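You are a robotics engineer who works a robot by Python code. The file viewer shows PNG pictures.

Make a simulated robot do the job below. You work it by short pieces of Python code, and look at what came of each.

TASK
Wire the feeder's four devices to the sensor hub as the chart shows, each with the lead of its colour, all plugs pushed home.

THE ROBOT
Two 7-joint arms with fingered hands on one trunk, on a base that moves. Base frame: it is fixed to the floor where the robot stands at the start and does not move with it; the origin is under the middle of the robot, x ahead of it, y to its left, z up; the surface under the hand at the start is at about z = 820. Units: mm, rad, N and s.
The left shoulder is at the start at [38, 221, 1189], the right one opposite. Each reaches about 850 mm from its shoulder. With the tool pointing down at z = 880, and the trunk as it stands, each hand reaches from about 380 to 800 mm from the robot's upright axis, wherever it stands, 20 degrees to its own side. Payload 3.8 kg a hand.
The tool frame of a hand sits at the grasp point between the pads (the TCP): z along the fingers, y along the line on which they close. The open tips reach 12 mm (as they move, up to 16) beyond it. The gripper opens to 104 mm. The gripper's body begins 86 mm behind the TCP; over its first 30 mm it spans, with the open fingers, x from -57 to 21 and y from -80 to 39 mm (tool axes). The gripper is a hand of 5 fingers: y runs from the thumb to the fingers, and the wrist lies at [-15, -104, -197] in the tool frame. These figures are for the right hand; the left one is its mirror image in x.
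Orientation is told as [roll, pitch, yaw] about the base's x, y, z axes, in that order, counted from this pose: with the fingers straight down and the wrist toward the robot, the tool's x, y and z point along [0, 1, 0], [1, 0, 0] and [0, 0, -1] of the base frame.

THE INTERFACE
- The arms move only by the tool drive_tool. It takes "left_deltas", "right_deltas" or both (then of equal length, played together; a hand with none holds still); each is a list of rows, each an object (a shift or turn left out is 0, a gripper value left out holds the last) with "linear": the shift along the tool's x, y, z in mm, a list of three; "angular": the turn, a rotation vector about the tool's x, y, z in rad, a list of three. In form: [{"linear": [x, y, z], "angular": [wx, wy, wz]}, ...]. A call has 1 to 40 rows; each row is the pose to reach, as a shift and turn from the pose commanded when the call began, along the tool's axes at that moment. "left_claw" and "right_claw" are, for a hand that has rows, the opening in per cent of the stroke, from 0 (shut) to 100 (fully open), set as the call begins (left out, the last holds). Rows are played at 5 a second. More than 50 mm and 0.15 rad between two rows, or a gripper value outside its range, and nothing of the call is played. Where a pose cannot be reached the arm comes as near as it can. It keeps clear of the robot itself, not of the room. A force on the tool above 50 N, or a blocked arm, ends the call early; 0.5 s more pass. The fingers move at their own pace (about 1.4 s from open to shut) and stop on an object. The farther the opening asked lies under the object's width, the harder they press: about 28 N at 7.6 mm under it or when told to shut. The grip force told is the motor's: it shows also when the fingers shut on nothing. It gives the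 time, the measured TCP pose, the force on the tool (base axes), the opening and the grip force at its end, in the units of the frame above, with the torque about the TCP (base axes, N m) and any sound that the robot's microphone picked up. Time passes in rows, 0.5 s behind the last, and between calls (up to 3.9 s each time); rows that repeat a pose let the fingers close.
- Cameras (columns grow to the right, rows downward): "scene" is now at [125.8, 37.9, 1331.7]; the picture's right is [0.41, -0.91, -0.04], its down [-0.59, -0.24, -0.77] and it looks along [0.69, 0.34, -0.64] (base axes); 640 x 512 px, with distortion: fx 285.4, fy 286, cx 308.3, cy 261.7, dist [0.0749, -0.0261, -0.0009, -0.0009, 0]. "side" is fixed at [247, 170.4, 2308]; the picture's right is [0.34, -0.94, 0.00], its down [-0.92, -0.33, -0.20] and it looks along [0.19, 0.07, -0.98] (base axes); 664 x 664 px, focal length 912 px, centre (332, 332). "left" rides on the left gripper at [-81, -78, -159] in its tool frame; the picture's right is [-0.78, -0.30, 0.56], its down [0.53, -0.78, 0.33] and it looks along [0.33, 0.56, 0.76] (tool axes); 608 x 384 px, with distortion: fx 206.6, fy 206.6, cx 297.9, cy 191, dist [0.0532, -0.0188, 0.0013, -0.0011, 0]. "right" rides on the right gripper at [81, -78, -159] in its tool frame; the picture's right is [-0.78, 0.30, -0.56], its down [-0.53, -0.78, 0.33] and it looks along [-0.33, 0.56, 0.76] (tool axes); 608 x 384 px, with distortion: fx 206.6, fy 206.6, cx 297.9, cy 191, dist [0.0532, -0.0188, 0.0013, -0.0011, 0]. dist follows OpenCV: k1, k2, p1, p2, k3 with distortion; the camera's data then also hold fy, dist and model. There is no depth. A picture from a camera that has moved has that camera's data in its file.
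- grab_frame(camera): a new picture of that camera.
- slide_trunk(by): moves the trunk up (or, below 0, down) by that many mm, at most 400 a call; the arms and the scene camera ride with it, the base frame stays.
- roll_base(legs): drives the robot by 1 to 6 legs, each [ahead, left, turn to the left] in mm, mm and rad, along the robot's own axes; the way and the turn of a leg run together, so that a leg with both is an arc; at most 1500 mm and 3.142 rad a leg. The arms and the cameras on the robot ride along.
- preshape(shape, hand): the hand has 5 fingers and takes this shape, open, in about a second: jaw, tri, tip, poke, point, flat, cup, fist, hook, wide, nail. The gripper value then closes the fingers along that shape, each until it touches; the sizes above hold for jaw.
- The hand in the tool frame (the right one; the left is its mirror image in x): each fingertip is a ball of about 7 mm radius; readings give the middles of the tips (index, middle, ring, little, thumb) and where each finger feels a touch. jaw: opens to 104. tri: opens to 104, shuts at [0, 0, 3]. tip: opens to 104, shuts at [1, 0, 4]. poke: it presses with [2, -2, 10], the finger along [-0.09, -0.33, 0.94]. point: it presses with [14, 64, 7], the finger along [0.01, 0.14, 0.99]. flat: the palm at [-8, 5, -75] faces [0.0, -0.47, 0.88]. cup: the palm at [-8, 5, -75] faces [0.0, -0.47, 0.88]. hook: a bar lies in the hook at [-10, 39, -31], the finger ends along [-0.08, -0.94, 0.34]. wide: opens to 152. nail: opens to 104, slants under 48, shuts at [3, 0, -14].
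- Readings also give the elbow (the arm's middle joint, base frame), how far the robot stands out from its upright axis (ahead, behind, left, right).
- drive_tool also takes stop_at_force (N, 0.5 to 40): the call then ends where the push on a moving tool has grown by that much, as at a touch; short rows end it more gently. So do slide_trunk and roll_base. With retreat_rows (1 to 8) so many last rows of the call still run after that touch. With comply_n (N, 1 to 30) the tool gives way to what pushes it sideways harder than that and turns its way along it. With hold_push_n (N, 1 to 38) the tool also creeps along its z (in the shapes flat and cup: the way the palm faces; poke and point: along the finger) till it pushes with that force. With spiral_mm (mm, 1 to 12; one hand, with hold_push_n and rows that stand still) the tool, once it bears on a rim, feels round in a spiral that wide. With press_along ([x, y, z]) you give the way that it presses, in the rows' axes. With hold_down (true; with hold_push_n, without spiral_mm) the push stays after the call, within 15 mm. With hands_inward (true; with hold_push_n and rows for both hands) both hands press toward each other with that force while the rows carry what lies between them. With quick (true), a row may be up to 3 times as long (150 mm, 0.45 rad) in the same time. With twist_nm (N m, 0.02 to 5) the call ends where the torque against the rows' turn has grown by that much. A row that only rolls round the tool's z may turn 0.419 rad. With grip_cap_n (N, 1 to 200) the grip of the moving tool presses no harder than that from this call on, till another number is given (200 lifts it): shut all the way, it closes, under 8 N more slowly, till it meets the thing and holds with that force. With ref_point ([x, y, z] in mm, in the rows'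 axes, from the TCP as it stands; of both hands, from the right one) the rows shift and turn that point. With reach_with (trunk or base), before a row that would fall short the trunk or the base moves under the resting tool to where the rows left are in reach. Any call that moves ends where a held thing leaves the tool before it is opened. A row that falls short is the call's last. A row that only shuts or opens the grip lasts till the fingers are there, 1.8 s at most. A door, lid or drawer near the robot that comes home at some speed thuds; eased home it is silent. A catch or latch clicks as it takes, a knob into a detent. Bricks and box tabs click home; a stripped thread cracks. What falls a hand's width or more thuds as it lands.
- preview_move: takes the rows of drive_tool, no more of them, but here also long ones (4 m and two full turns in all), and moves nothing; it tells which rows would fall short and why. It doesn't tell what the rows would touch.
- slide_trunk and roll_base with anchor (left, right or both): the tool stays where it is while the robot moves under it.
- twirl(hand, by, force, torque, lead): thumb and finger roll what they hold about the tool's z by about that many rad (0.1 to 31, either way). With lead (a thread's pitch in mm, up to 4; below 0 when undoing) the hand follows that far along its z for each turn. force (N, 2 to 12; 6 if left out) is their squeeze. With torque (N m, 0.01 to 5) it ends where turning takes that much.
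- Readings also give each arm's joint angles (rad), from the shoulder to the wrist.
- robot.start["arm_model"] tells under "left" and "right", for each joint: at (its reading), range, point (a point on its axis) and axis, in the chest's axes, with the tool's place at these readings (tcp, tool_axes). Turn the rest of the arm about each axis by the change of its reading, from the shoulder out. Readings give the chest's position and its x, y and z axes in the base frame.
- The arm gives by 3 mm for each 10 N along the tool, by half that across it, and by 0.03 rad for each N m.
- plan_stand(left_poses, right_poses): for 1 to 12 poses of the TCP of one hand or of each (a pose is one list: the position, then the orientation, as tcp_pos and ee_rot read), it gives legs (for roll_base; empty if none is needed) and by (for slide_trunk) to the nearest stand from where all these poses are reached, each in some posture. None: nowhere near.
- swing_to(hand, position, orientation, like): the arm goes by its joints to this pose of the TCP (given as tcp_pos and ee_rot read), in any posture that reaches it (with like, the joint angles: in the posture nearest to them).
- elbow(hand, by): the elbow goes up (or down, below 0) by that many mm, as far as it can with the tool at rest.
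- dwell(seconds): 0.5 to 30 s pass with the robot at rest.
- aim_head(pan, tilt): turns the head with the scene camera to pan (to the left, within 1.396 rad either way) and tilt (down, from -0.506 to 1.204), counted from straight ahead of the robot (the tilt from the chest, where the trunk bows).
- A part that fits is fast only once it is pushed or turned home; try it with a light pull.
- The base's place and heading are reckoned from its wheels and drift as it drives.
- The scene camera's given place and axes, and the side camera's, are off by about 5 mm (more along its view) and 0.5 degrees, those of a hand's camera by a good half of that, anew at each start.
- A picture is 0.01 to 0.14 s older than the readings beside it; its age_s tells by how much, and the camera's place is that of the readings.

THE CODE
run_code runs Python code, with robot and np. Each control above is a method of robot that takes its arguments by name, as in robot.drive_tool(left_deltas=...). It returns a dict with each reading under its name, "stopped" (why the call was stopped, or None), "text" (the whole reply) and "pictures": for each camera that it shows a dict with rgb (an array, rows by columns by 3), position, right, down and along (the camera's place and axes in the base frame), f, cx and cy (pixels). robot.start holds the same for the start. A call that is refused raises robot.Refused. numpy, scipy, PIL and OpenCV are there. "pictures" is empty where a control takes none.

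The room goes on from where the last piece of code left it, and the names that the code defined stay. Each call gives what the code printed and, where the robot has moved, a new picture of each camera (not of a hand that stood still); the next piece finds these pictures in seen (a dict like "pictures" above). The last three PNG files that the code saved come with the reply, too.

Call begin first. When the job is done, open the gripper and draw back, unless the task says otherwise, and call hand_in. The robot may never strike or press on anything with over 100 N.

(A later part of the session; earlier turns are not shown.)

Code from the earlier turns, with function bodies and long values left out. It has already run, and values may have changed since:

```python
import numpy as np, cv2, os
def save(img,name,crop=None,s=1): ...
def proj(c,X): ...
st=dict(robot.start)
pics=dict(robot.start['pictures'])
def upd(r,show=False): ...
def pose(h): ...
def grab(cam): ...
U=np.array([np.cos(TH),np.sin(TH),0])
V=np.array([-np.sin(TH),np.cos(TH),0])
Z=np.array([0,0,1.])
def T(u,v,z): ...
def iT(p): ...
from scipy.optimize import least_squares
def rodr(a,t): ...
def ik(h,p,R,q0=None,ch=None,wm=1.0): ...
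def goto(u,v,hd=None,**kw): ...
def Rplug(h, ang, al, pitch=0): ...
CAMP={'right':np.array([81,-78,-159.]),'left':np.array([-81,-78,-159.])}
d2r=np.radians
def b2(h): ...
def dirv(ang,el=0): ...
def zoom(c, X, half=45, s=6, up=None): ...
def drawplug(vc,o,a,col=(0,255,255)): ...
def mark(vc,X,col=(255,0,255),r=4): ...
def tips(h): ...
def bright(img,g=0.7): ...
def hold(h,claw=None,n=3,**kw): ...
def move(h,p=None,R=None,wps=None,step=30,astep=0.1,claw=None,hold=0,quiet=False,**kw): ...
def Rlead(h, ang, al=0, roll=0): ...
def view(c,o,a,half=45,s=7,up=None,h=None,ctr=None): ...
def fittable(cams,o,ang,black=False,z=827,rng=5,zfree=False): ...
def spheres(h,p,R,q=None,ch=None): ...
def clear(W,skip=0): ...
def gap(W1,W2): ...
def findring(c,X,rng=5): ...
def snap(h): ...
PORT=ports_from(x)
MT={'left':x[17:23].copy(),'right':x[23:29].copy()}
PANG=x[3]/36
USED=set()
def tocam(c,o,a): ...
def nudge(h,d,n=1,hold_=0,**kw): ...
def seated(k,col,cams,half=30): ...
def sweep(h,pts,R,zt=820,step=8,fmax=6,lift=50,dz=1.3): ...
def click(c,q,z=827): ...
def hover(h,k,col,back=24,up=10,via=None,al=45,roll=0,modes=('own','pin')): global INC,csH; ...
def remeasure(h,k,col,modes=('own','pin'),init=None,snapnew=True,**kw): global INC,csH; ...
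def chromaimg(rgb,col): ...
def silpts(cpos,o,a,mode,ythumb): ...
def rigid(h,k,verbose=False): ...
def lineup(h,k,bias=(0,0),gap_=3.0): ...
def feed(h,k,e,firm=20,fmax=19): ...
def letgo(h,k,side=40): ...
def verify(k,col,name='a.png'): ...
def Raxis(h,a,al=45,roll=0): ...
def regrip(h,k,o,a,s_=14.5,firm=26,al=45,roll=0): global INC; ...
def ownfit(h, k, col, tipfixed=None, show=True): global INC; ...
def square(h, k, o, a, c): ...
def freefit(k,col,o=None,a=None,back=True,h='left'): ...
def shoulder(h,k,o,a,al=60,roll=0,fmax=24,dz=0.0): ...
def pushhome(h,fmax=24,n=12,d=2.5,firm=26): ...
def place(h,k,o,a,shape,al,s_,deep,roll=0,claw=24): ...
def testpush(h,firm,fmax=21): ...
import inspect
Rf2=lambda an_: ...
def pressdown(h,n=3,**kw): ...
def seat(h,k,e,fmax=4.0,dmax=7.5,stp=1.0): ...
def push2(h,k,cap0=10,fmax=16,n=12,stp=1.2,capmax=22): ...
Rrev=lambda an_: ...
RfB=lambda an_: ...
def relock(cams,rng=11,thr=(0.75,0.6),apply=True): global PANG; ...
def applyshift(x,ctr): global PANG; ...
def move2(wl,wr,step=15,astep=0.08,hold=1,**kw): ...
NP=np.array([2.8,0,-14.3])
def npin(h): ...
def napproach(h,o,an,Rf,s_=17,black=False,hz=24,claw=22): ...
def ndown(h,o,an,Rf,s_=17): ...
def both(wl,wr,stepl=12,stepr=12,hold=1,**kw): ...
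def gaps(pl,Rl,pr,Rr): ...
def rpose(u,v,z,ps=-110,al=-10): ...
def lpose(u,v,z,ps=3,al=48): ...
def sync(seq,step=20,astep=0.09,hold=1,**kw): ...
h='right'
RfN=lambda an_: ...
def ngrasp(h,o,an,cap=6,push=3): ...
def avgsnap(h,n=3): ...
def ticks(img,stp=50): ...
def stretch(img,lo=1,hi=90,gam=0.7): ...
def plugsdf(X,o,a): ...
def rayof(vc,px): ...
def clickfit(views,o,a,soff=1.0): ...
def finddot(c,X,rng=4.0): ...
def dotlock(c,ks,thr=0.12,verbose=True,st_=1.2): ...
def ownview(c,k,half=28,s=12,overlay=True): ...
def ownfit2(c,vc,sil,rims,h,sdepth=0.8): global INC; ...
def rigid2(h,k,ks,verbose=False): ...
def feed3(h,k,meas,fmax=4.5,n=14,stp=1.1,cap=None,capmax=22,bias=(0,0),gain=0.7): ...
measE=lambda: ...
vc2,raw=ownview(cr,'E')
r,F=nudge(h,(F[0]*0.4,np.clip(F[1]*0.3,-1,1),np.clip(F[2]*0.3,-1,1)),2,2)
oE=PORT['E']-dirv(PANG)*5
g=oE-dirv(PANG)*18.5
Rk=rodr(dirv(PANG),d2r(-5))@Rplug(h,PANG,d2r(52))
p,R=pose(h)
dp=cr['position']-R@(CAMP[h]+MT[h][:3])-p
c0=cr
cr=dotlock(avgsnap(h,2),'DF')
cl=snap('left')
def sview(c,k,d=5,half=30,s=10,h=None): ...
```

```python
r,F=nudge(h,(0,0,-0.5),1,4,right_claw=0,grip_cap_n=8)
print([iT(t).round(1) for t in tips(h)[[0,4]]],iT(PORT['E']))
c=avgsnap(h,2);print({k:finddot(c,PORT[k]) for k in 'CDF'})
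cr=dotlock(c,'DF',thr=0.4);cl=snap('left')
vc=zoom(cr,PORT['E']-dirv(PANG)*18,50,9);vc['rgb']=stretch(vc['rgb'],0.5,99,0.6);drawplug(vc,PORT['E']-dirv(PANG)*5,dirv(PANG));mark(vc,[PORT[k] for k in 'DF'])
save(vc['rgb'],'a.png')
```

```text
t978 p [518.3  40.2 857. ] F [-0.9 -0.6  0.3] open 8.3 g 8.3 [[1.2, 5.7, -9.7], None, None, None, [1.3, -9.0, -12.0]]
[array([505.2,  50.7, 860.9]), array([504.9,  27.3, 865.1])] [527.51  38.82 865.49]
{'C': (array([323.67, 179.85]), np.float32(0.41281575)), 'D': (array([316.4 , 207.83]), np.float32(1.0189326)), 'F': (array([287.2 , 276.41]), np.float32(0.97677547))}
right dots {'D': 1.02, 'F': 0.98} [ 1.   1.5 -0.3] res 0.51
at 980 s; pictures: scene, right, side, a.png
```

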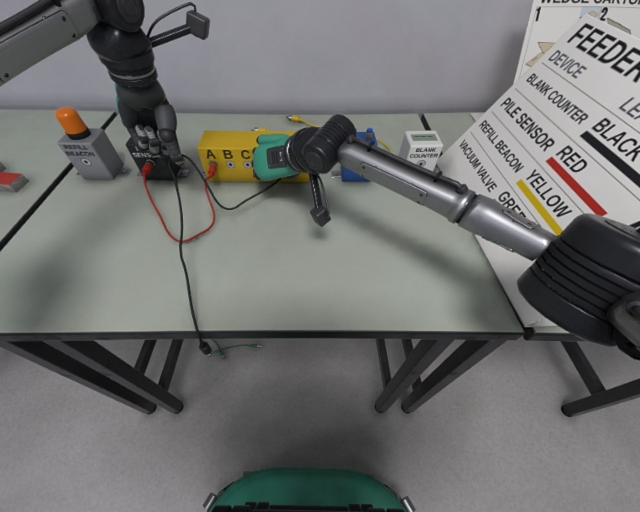

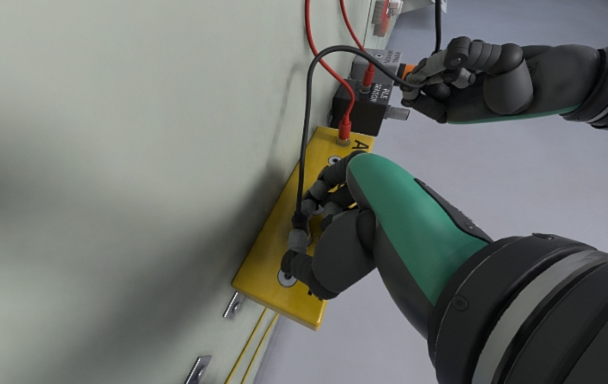

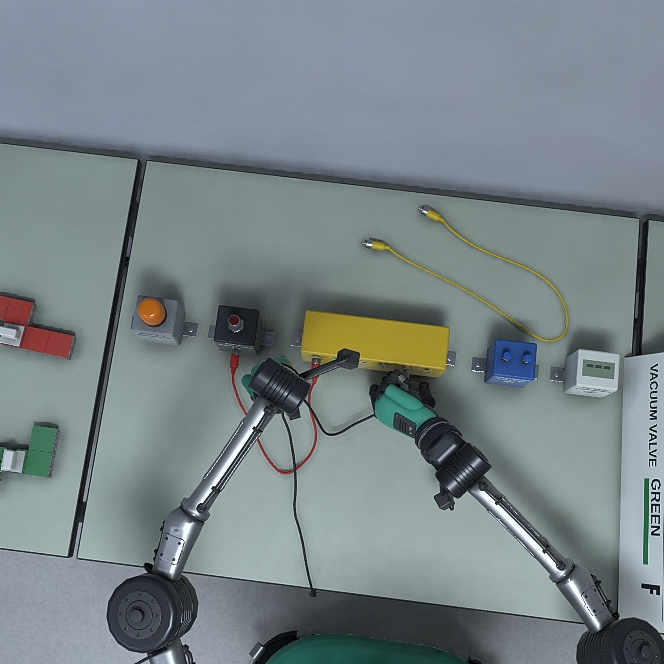

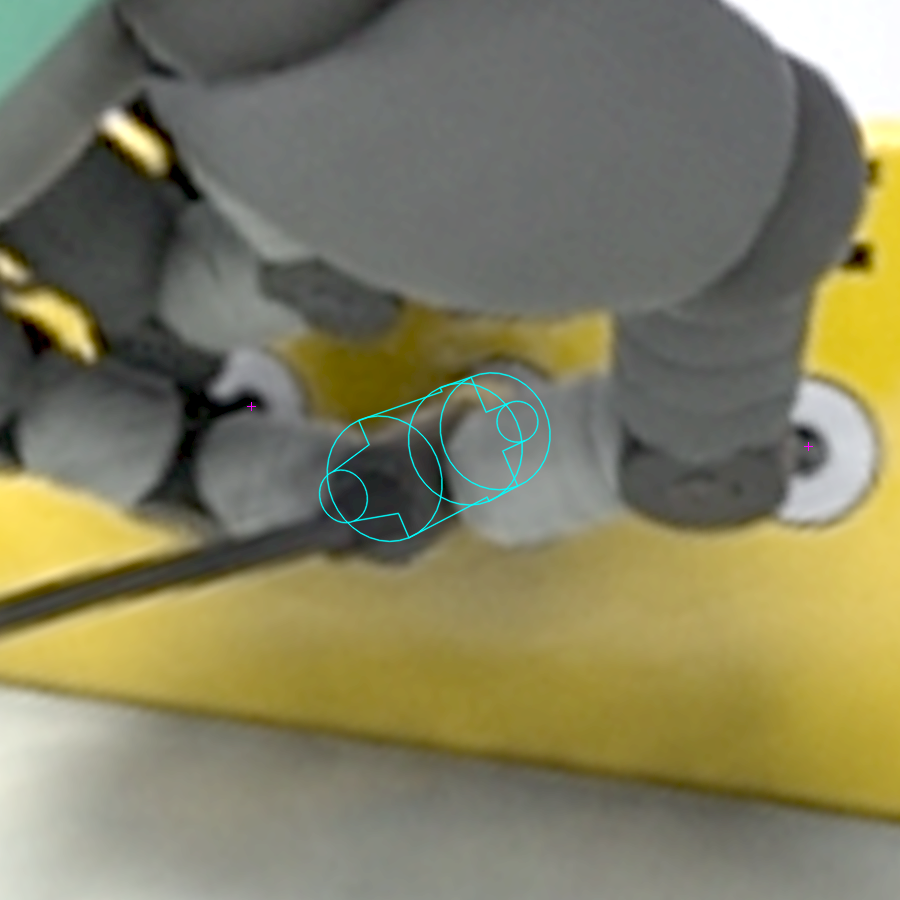

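```python
cr=dotlock(c,'F',thr=0.4);INC=tocam(cr,PORT['E']-dirv(PANG)*5-Z*1.8-V*0.2,dirv(PANG))
nudge(h,(0,0.2,1.2),1,1)
ok,F=feed3(h,'E',measE,fmax=18,n=16,stp=1.7,cap=8,gain=0.5)
cr=dotlock(avgsnap(h,2),'F');save(sview(cr,'E',d=0 if ok else 5,s=12)['rgb'],'a.png')
```

```text
right dots {'F': 0.98} [-0.2  1.3  0.2] res 0.04
  t982 p [518.2  40.2 857. ] F [-1.2  0.1 -0.4] open 8.2 g 8.1 [[0.8, 4.6, -10.7], None, None, None, [1.6, -9.3, -11.9]]
  t984 p [517.7  39.2 857.6] F [-1.5  0.3 -1.2] open 8.2 g 8.3 [[1.2, 5.3, -9.8], None, None, None, [2.0, -9.6, -12.5]]
     e [ 5.18  0.04 -0.53] [-0.1  0. ]
  t985 p [519.   40.7 859.3] F [-5.1 -0.2 -1.4] open 8.5 g 8.4 [[-0.8, 4.8, -9.7], None, None, None, [-1.0, -8.8, -11.2]]
     e [6.8  0.37 0.48] [-0.1  0. ]
  t987 p [519.4  41.  859.3] F [-8.2 -1.2 -1. ] open 8.6 g 11.7 [[0.7, 5.6, -8.9], None, None, None, [0.2, -9.4, -10.4]]
     e [7.16 0.8  0.42] [-0.1  0.1]
  t988 p [520.   40.4 860.1] F [-10.1  -0.6  -1.2] open 8.5 g 15.9 [[0.0, 4.6, -8.7], None, None, None, [-0.2, -8.9, -10.2]]
     e [6.51 0.66 0.77] [-0.1  0.1]
  t990 p [523.6  39.9 859.7] F [-7.6 -0.9 -0.2] open 8.2 g 19.0 [[-0.1, 4.7, -9.4], None, None, None, [0.4, -8.9, -9.8]]
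     e [10.96  0.47  0.7 ] [-0.  0.]
feed3 snap False cap 19
right dots {'F': 0.94} [0.  0.5 0.6] res 0.03
at 991 s; pictures: scene, right, side, a.png
```

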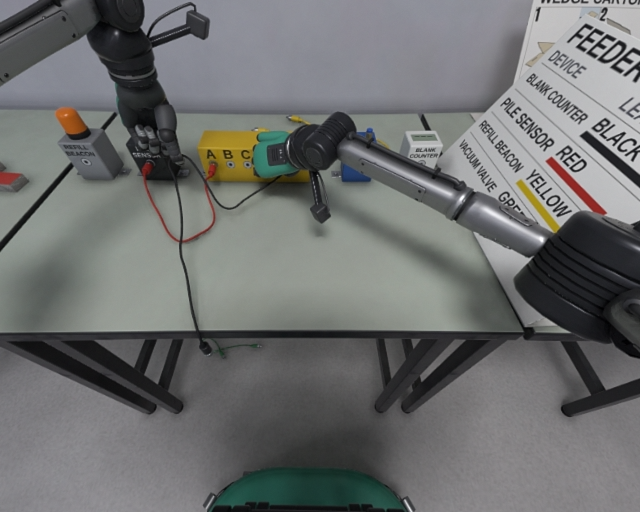

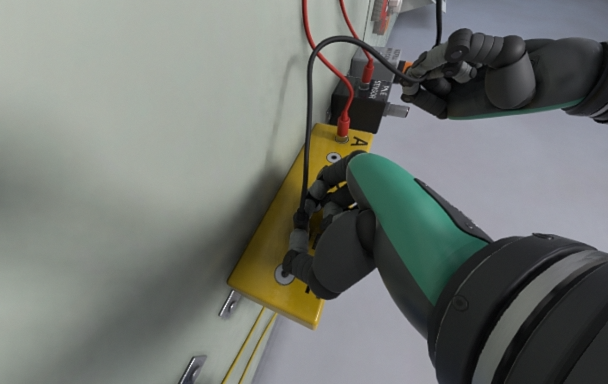

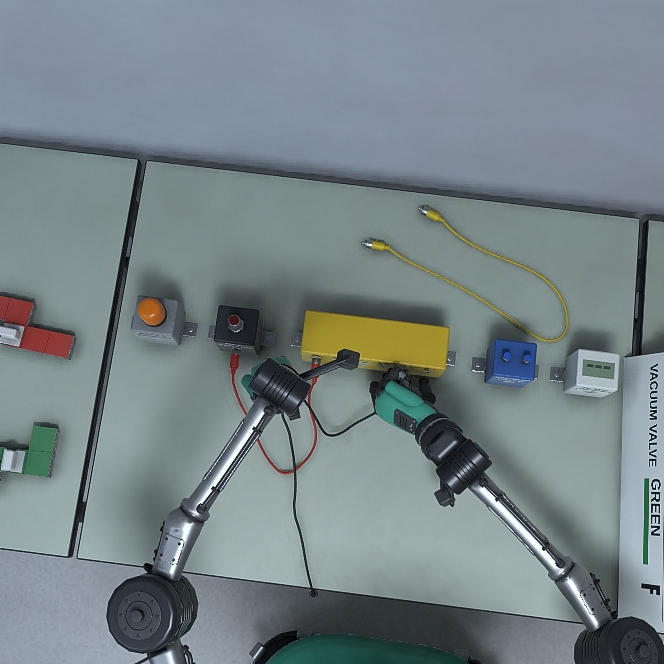

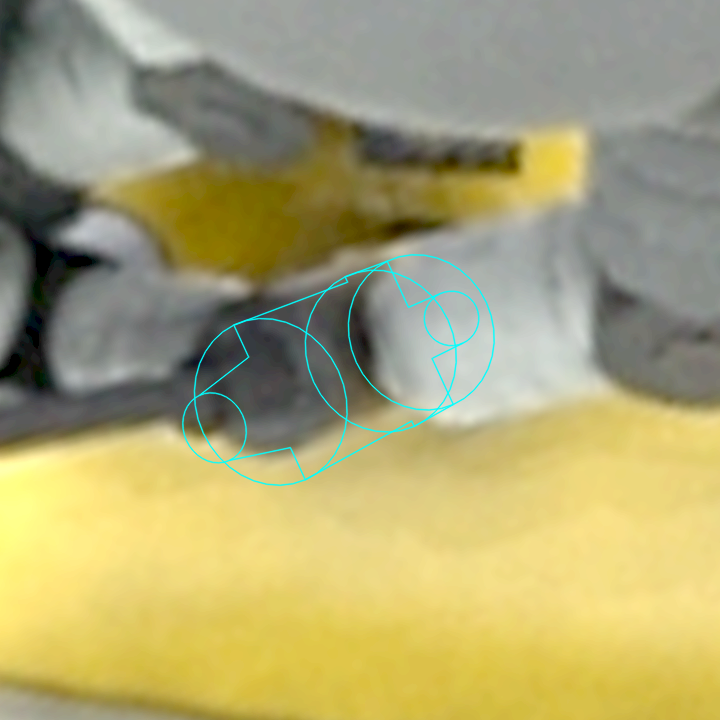

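```python
for d in [(1.3,-0.2,-0.8),(1.3,0,-0.3),(1.3,0,0),(1.3,0,0)]:
    r,F=nudge(h,d,1,2);print(measE())
    if 'snap' in r['text'] or F[0]<-15:break
cr=dotlock(avgsnap(h,2),'F');save(sview(cr,'E',d=0,s=12)['rgb'],'a.png')
```

```text
t994 p [523.4  41.8 858.8] F [-7.4 -0.1 -0.5] open 7.7 g 19.0 [[0.0, 5.2, -9.4], None, None, None, [0.3, -9.0, -9.6]]
(array([11.19,  0.72,  0.46]), array([0.03, 0.05]))
  t995 p [523.8  41.8 858.8] F [-8.8 -0.   0.1] open 7.7 g 19.0 [[0.6, 4.7, -9.4], None, None, None, [1.0, -8.1, -10.5]]
(array([11.3 ,  0.83,  0.23]), array([ 0.14, -0.01]))
  t997 p [525.4  41.2 858.8] F [-10.6  -0.4   0.4] open 7.8 g 18.4 [[0.0, 5.6, -8.8], None, None, None, [0.9, -9.4, -11.4]]
(array([11.76,  1.04,  0.36]), array([0.16, 0.15]))
  ! heard: snap
  t998 p [525.4  39.7 859.7] F [-9.2 -1.4 -0.3] open 8.2 g 19.3 [[1.3, 5.2, -9.2], None, None, None, [-1.0, -9.1, -11.2]]
(array([12.65, -0.21,  0.72]), array([0.03, 0.1 ]))
right dots {'F': 0.88} [-0.   0.3  0.3] res 0.01
at 1000 s; pictures: scene, side, a.png
```

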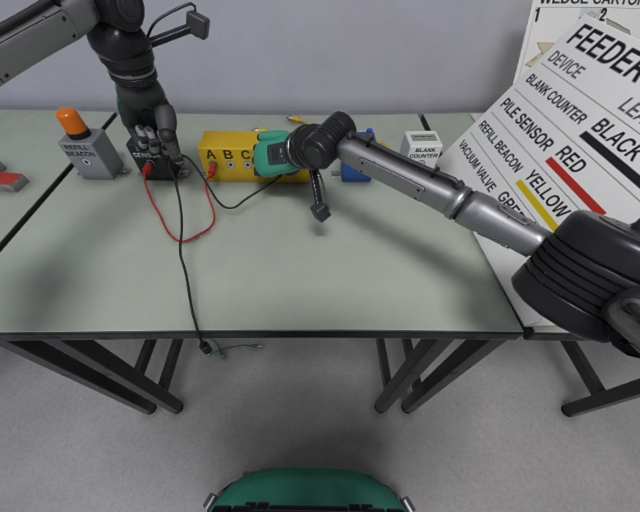

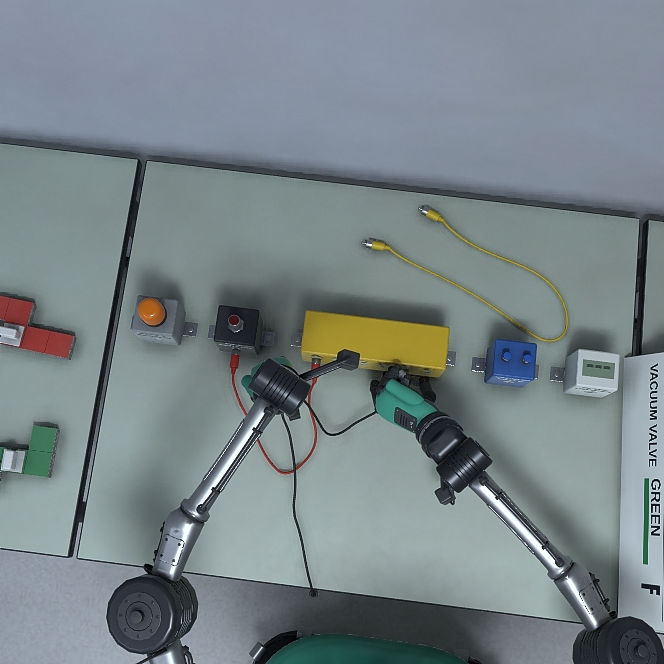

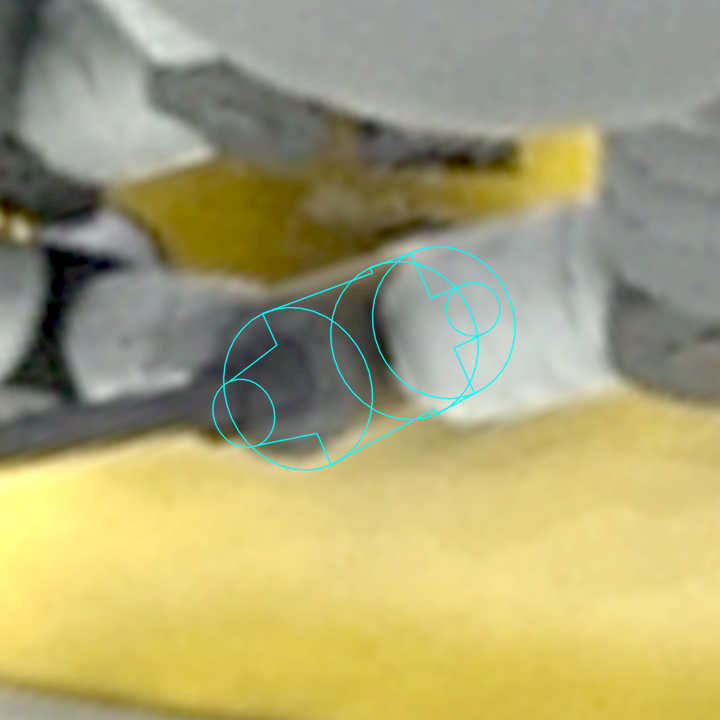

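```python
r,F=nudge(h,(2.2,0,0),2,2)
r,F=nudge(h,(F[0]*0.5,0,0),2,2)
hold(h,28,3);p,R=pose(h)
move(h,wps=[(p-U*10+Z*20,None),(p-U*45+Z*60-V*45,Rplug(h,PANG,d2r(40)))],step=8,hold=1);USED.add('E')
cr=dotlock(avgsnap('right',2),'BCDF',thr=0.4);cl=avgsnap('left',2)
save(seated('E','black',[cr,cl]),'a.png',None,0.8)
```

```text
t1003 p [526.9  40.  859. ] F [-14.3  -2.6  -0. ] open 8.2 g 18.7 [[1.5, 5.1, -9.0], None, None, None, [1.0, -9.5, -11.1]]
  t1004 p [526.9  38.9 859.8] F [0.2 1.4 1.3] open 7.6 g 18.9 [[1.0, 4.8, -9.1], None, None, None, [1.4, -8.5, -13.2]]
R t1009 p [480.4  -5.3 916.7] F [-0.3  1.2 -0.1] open 29.5 g 0.1 elb [ 154. -350. 1015.] q [ 1.43  0.43 -1.14  1.45  1.17 -0.89 -0.89]
right dots {'B': 0.94, 'C': 0.96, 'D': 0.95, 'F': 0.77} [0.4 0.2 0.1] res 0.12
at 1011 s; pictures: scene, right, side, a.png
```

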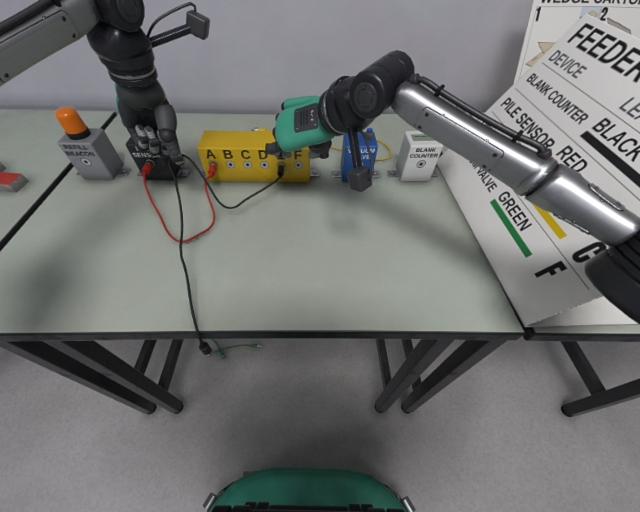

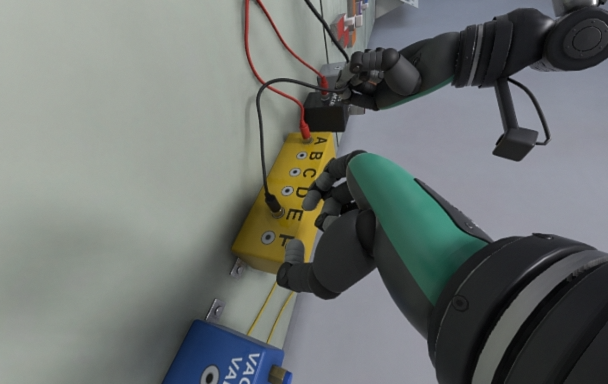

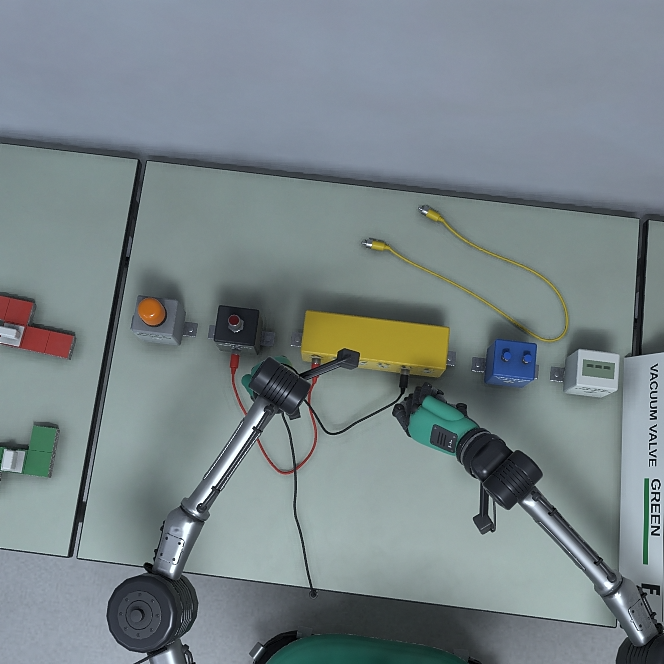

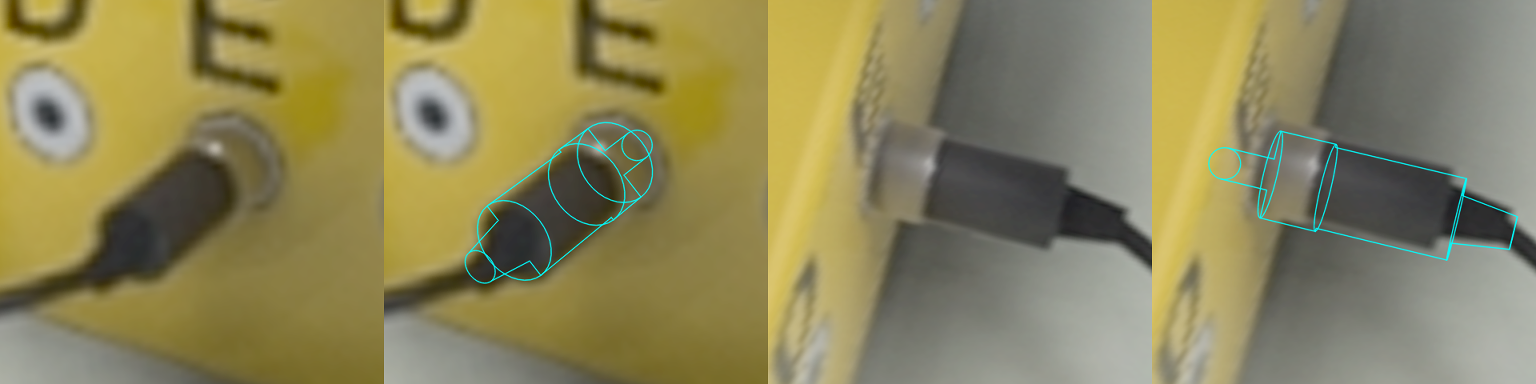

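```python
move('right',*rpose(400,-150,980,-70,10),step=25,claw=26)
gaps(*lpose(500,130,1100,70,20),*pose('right'))
move('left',wps=[lpose(470,160,1010,95,15),lpose(505,130,1105,70,25)],step=12,hold=3)
```

```text
R t1016 p [ 401.9 -155.8  966.8] F [ 0.3 -0.6  0.4] open 27.0 g 0.0 elb [ 123. -420. 1035.] q [ 1.46  0.68 -0.99  1.83  0.9  -1.55  0.53]
  ik 0 0.49 0 0.51 gap 122 (214, 'hub') (12, 'chart')
L t1022 p [ 507.1  136.4 1093.2] F [-0.1 -1.5 -2.9] open 0.2 g 14.1 elb [ 144.  294. 1164.] q [ 2.01  0.48 -1.38  1.2   1.09 -1.42  0.2 ]
at 1022 s; pictures: scene, right, left, side
```

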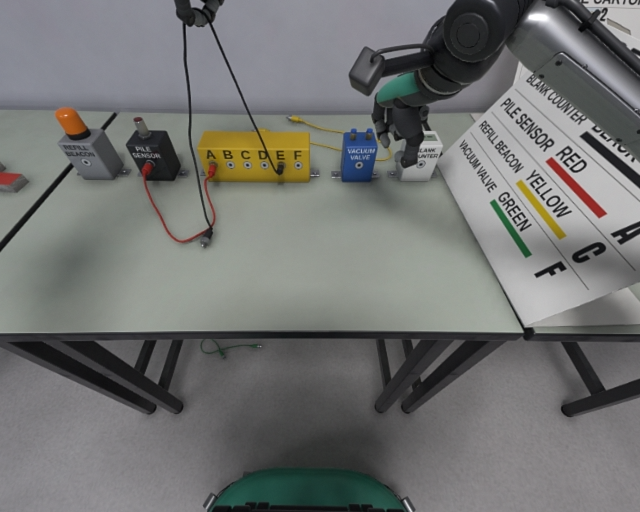

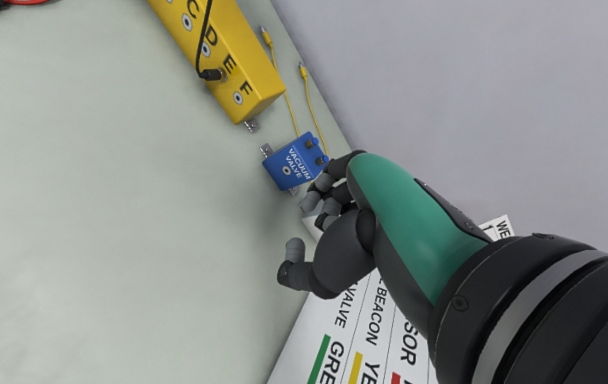

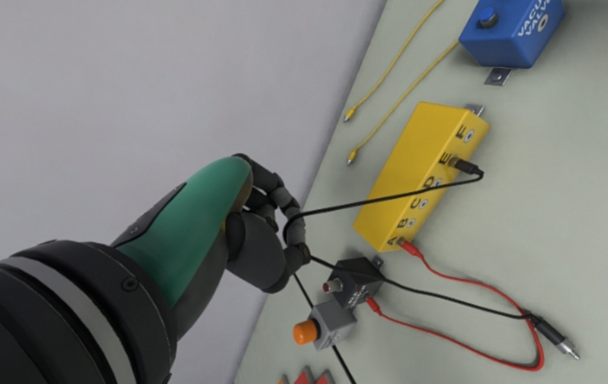

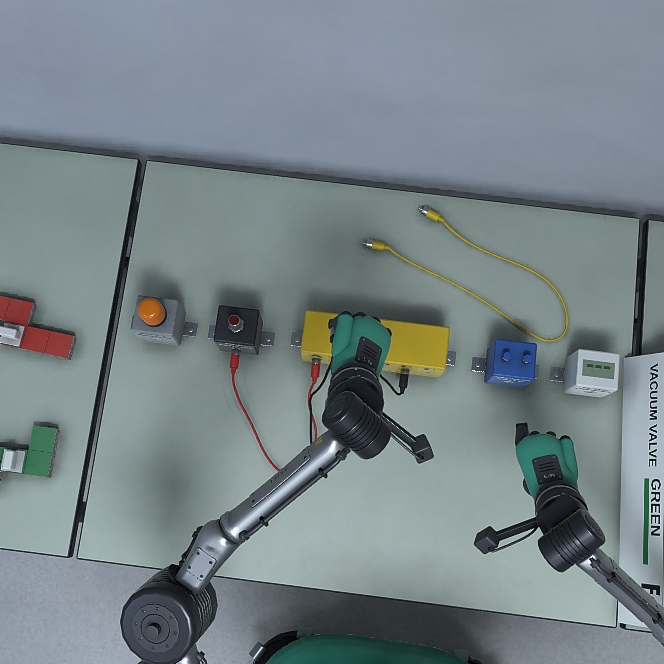

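```python
move('left',wps=[lpose(515,125,1060,70,25),lpose(570,105,990,60,25),lpose(590,90,930,55,25)],step=12,hold=1,stop_at_force=5)
hold('left',45,4)
p,R=pose('left');move('left',wps=[(p+Z*60,None),(p+Z*110-U*90+V*80,None)],step=15,hold=2)
```

```text
L t1031 p [595.6  97.8 917.3] F [-0.2 -0.5 -0.4] open 0.2 g 14.2 elb [ 168.  225. 1088.] q [ 1.71  0.24 -1.4   0.74  1.08 -0.94 -0.18]
L t1036 p [ 506.7  179.  1028.4] F [1.  0.2 0.2] open 45.9 g 0.1 elb [ 113.  356. 1123.] q [ 1.86  0.71 -1.35  1.39  1.17 -1.21 -0.07]
at 1036 s; pictures: scene, left, side
```

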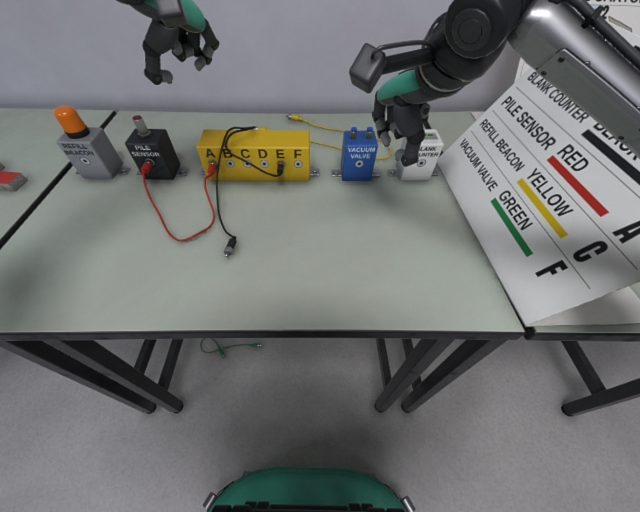

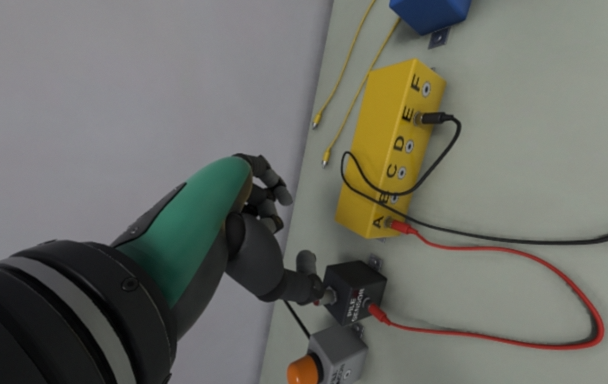

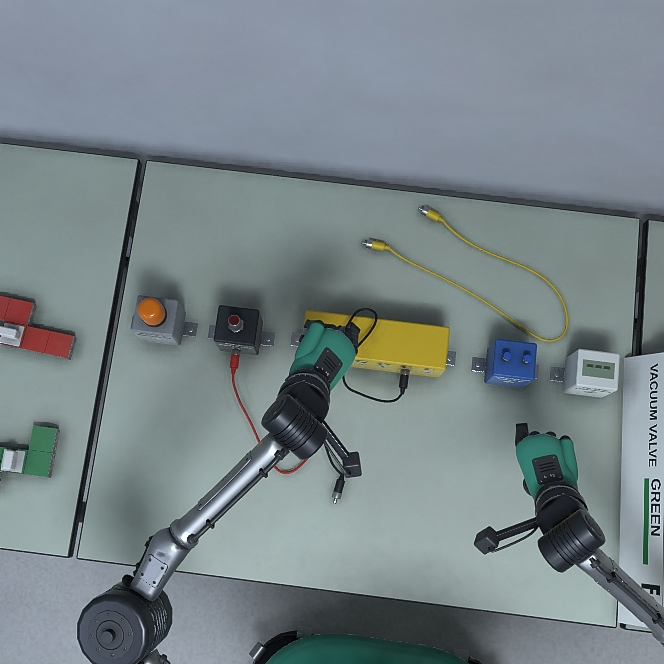

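```python
pics.update(seen)
r=upd(robot.slide_trunk(by=125));b2('left');b2('right');print(st['chest position'])
move('right',*rpose(260,-170,1260,-60,35),step=30)
h='left'
oB,aB=fittable([grab('side')],T(308,117,827),d2r(168),black=True,rng=8)
RfL=lambda an_:Rlead('left',an_)
g=oB-dirv(aB)*17;Rk=RfL(aB)
wps=[(T(380,160,1000),Rplug('left',d2r(20),d2r(10))),(g+Z*50-Rk@npin(h),Rk)]
q=None
for p_,R_ in wps+[(T(290,20,870),RfL(d2r(230))),(T(300,-70,850),RfL(d2r(285)))]:
    q,ep,er,mg=ik(h,p_,R_,q,wm=0.1);W=spheres(h,p_,R_,q);print(q.round(2),round(ep,1),round(mg,2),clear(W,9),gap(W,spheres('right',*pose('right'),np.array(st['right_joint angles']))))
move(h,wps=wps,step=25,claw=24,hold=1)
c=snap(h);oB,aB=fittable([c],oB,aB,black=True,rng=8)
oB,aB,c1=napproach(h,oB,aB,RfL,17,black=True,claw=24)
save(np.hstack([view(c_,oB,dirv(aB),h=h,half=36,s=7)['rgb'] for c_ in (c,c1)]),'a.png')
```

```text
L t1038 p [ 507.3  179.1 1150.9] F [1.2 0.3 1.5] open 45.9 g 0.1 elb [ 109.  295. 1196.] q [ 1.44  0.46 -0.84  1.15  0.83 -1.35 -0.31]
R t1038 p [ 403.5 -156.8 1090.4] F [-0.2 -0.2  0.2] open 27.0 g 0.1 elb [  94. -375. 1123.] q [ 1.15  0.48 -0.75  1.65  0.69 -1.61  0.33]
[-182.6, -82.5, 1231.4]
R t1040 p [ 264.9 -178.7 1250.7] F [-0.5  0.1 -0.8] open 27.0 g 0.1 elb [  79. -432. 1269.] q [ 1.75  0.73 -1.06  2.12  1.05 -1.91  0.4 ]
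fit [316.3 109.8 827. ] ang 172.2 score 1.09 shift [ 8.53 -6.17  1.46]
[ 1.03  0.78 -0.78  1.51  1.44 -1.27 -0.8 ] 0.0 0.74 (176, 'hub') 306
[ 1.01  0.56 -1.    1.15  1.65 -1.36 -1.36] 0.0 0.64 (74, 'table') 359
[ 0.86  0.71 -1.13  1.85  0.8  -0.99  0.34] 0.0 0.67 (81, 'table') 260
[ 0.71  0.12 -1.07  1.57  0.   -1.6   1.26] 0.0 0.41 (61, 'table') 180
L t1044 p [336.3 106.3 861.4] F [ 0.1  0.4 -0.2] open 25.1 g 0.1 elb [  52.  309. 1072.] q [ 0.93  0.5  -0.83  1.14  1.51 -1.45 -1.37]
fit [316.1 116.5 827. ] ang 175.7 score 0.84 shift [-0.11  7.67  1.22]
fit [315.1 117.8 827. ] ang 171.0 score 0.80 shift [-1.21  0.07 -1.63]
at 1045 s; pictures: scene, right, left, side, a.png
```

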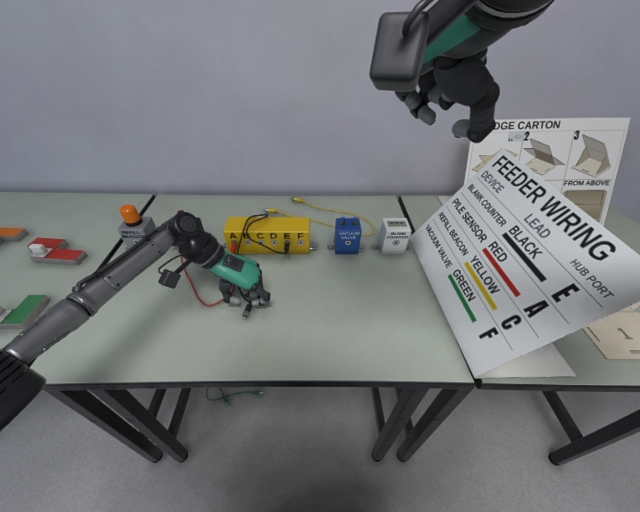

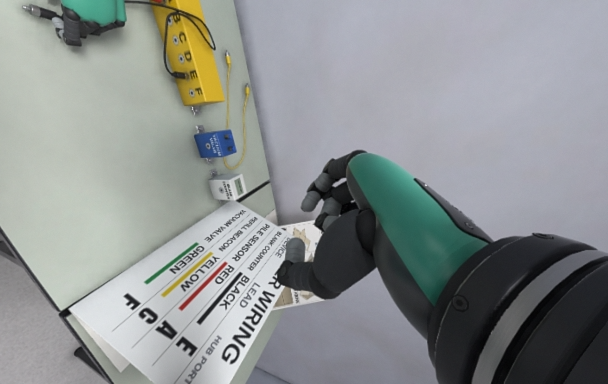

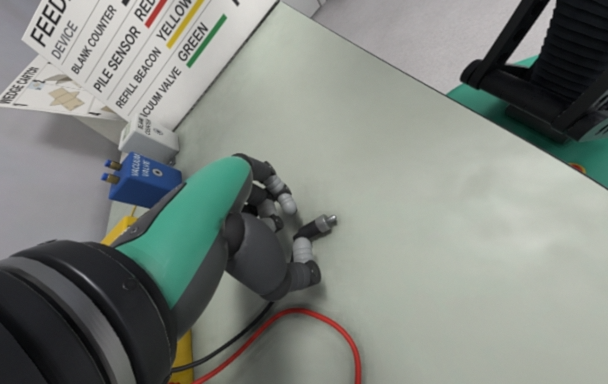

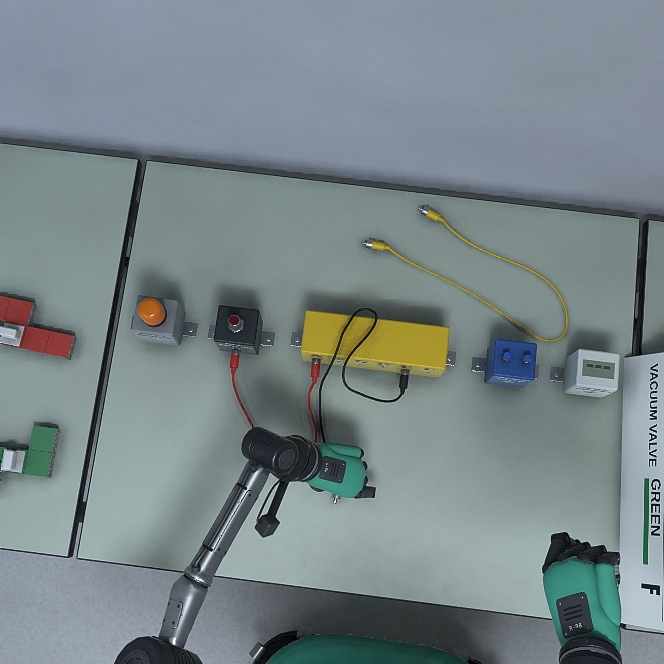

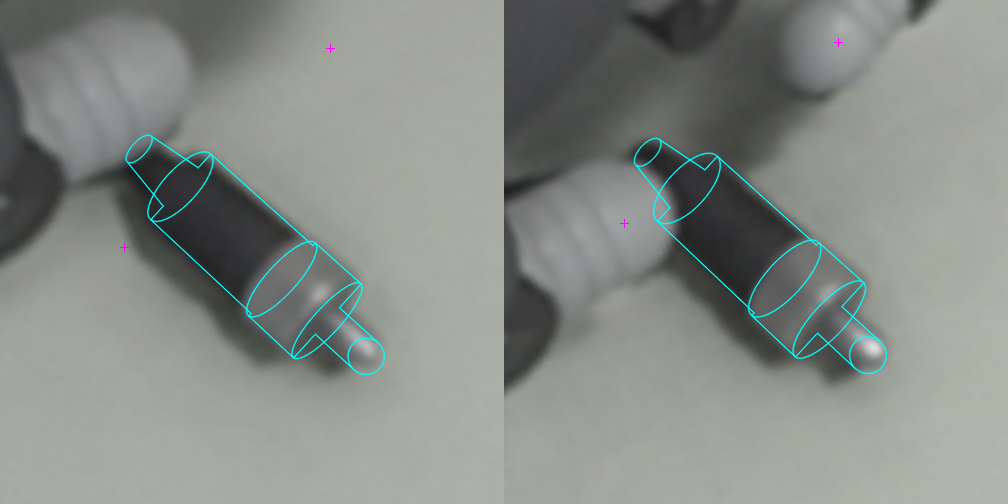

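```python
c2=ndown(h,oB,aB,RfL,17)
ngrasp(h,oB,aB,7)
def lw(u,v,z,an_): 
    R_=RfL(d2r(an_));return T(u,v,z)-R_@npin('left'),R_
p,R=pose(h)
wps=[(p+Z*15,None),lw(305,70,865,200),lw(280,0,865,240),lw(275,-80,860,275),lw(310,-150,850,305)]
q=None
for p_,R_ in wps[1:]:
    q,ep,er,mg=ik(h,p_,R_,q,wm=0.1);print(q.round(2),round(ep,1),round(mg,2))
move(h,wps=wps,step=12,astep=0.08,hold=1);print(st['left_touch'])
```

```text
STOPPED: stopped in row 10 (left hand): the force on the tool changed by as much as was asked; the commanded pose now lies on the row's line, as far along as the tool got
L t1048 p [335.2 115.2 812.9] F [-1.1  0.   2.4] open 24.8 g 0.0 elb [  51.  296. 1060.] q [ 0.89  0.46 -0.84  1.    1.49 -1.4  -1.5 ]
 touch [[-5.8, 14.8, -7.2], None, None, None, None] tips [array([330.4,  96.8, 826.5]), array([335.9, 135.3, 827.8])] want [331.9 115.1 827. ]
grasp s=16.5 open 9.3 g 7.0 [[-5.3, 9.6, -11.8], None, None, None, [-3.8, -8.6, -14.9]] [[-3.9, 10.5, -13.6], [-3.4, -12.9, -15.5]] [array([329.6, 105.1, 826.2]), array([333.7, 128.2, 828.3])]
[ 0.76  0.67 -0.88  1.56  1.32 -1.08 -0.69] 0.0 0.93
[ 0.66  0.59 -0.99  1.86  0.52 -1.12  0.49] 0.0 0.65
[ 0.56  0.14 -0.99  1.69 -0.07 -1.53  1.06] 0.0 0.48
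[ 0.7  -0.33 -0.92  1.04 -0.32 -1.65  1.5 ] 0.0 0.07
L t1058 p [ 306.3 -146.7  835. ] F [ 0.1  0.3 -0.1] open 8.9 g 7.3 elb [  42.   88. 1038.] q [ 0.84 -0.24 -1.15  1.06 -0.04 -1.68  1.64]
[[-3.9, 5.7, -14.0], None, None, None, [-3.5, -8.1, -14.9]]
at 1059 s; pictures: scene, left, side
```

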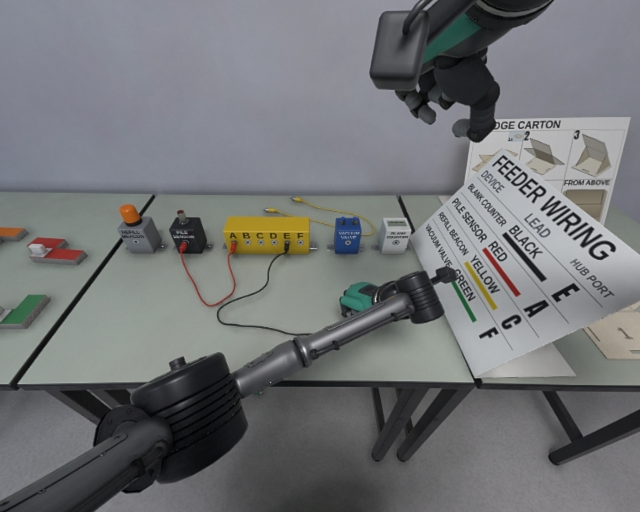

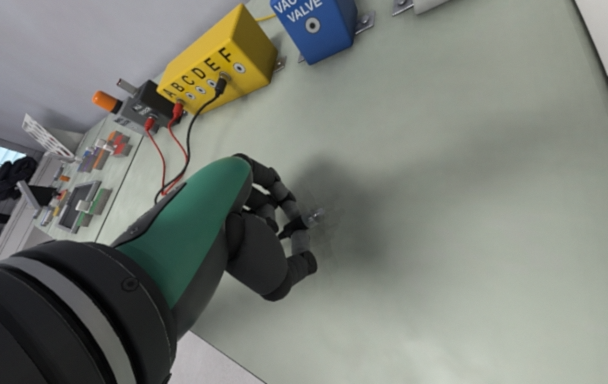

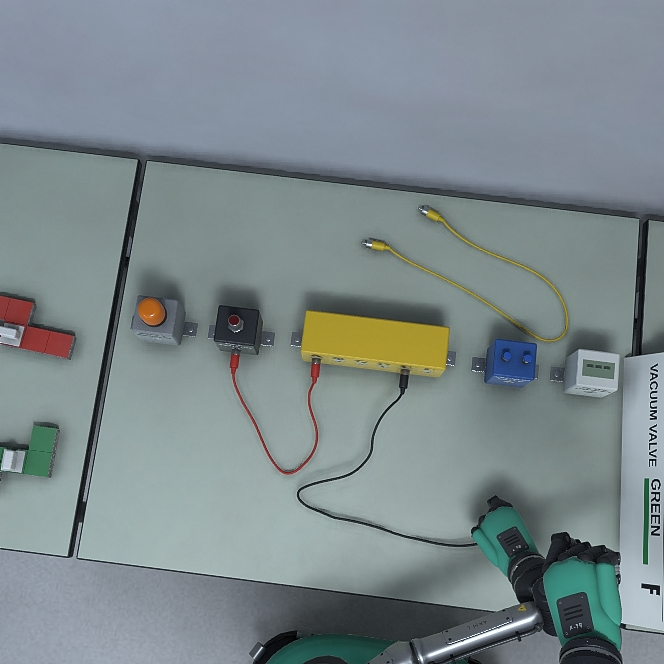

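```python
move(h,wps=[lw(350,-135,842,310),lw(362,-135,832,312)],step=10,quiet=True)
p,R=pose(h);move(h,p-Z*8,None,step=1.5,stop_at_force=2,quiet=True)
hold(h,30,3);p,R=pose(h)
move(h,wps=[(p+Z*45,None),(T(360,-40,950),Rplug('left',d2r(40),d2r(30))),(T(330,20,960),Rplug('left',d2r(-20),d2r(45)))],step=22,astep=0.12)
goto(-125,-195);b2('left');b2('right')
cl=snap('left');cside=grab('side')
```

```text
STOPPED: stopped in row 6 (left hand): the force on the tool changed by as much as was asked; the commanded pose now lies on the row's line, as far along as the tool got
L t1070 p [330.3  20.2 960. ] F [ 1.2  0.2 -0.3] open 32.5 g 0.0 elb [  69.  336. 1323.] q [ 2.12  0.6  -2.56  1.84  0.78  0.24 -0.12]
  > stops so far: 1
base [-123.77 -196.98    0.  ] 0.244
L t1072 p [ 392.6 -138.5  960.5] F [0.2 1.2 0.5] open 32.5 g 0.1 elb [ 130.  180. 1326.] q [ 2.12  0.61 -2.56  1.84  0.79  0.24 -0.12]
R t1072 p [ 327.5 -334.1 1252.1] F [-0.5  0.8  0.1] open 27.0 g 0.1 elb [ 142. -588. 1271.] q [ 1.75  0.73 -1.06  2.12  1.05 -1.91  0.4 ]
at 1072 s; pictures: scene, right, left, side
```

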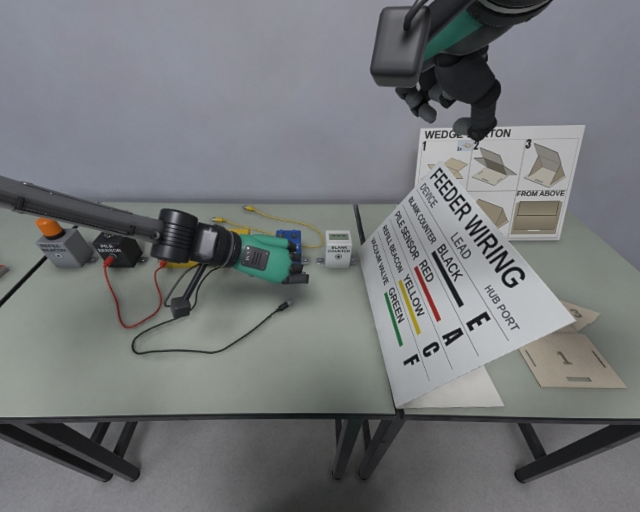

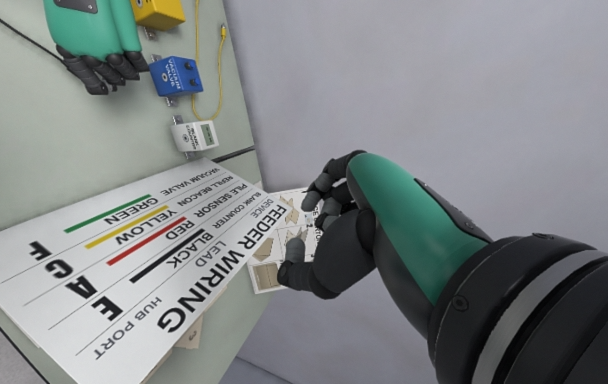

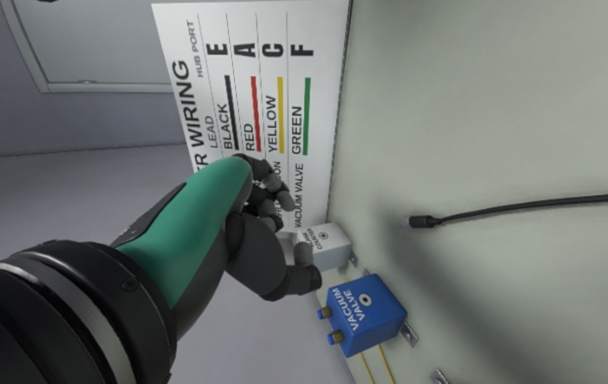

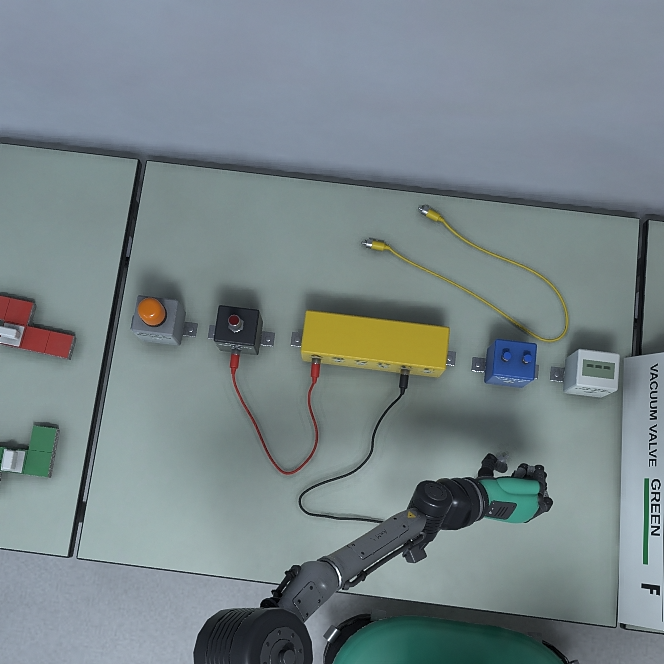

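```python
views=[cl]
for (u,v,z,ps,al) in [(440,-190,925,-5,45),(480,-250,925,0,45),(470,-290,915,8,55)]:
    R_=Rplug('left',d2r(ps),d2r(al));p_=T(u,v,z);q,ep,er,mg=ik(h,p_,R_,wm=0.1);cl_=clear(spheres(h,p_,R_,q));print(round(ep),round(mg,2),cl_)
    if cl_[0]>12: move(h,p_,R_,step=20,hold=2,quiet=True);views.append(avgsnap(h,2))
obs={'valve':[],'counter':[]}
for c in views:
    for k in obs:
        q,sc=findring(c,PORT[k],12)
        print(k,None if q is None else (q-proj(c,PORT[k])).round(1),round(sc,2))
        if sc>0.8: obs[k].append((c,q))
NEW={}
for k in obs:
    if len(obs[k])>=2:
        s=least_squares(lambda x:np.r_[np.concatenate([proj(c,PORT[k]+T(*x))-q for c,q in obs[k]])/0.5,x/[4,10,1]],np.zeros(3));NEW[k]=PORT[k]+T(*s.x);print(k,s.x.round(1),iT(NEW[k]).round(1),(s.fun[:-3]*0.5).round(1))
save(np.hstack([c['rgb'] for c in views[1:]]),'a.png')
```

```text
0 0.57 (80, 'valve')
0 0.71 (43, 'counter')
0 0.67 (50, 'counter')
valve [1.2 4.1] 0.96
counter [0.2 2.3] 0.96
valve [0.7 2.9] 0.95
counter [0.1 1.6] 0.95
valve [0.2 1.6] 0.92
counter [-0.1  1. ] 0.92
valve None 0
counter [-1.3  0.4] 0.93
valve [ 5.3  2.2 -1.8] [ 536.1 -125.1  864. ] [ 0.1 -0.7  0.  -0.  -0.4  0.5]
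counter [ 4.5 -0.1 -0.6] [ 537.9 -255.   865.4] [-0.2 -0.7 -0.3 -0.  -0.6  0.4  0.8 -0. ]
at 1077 s; pictures: scene, left, side, a.png
```

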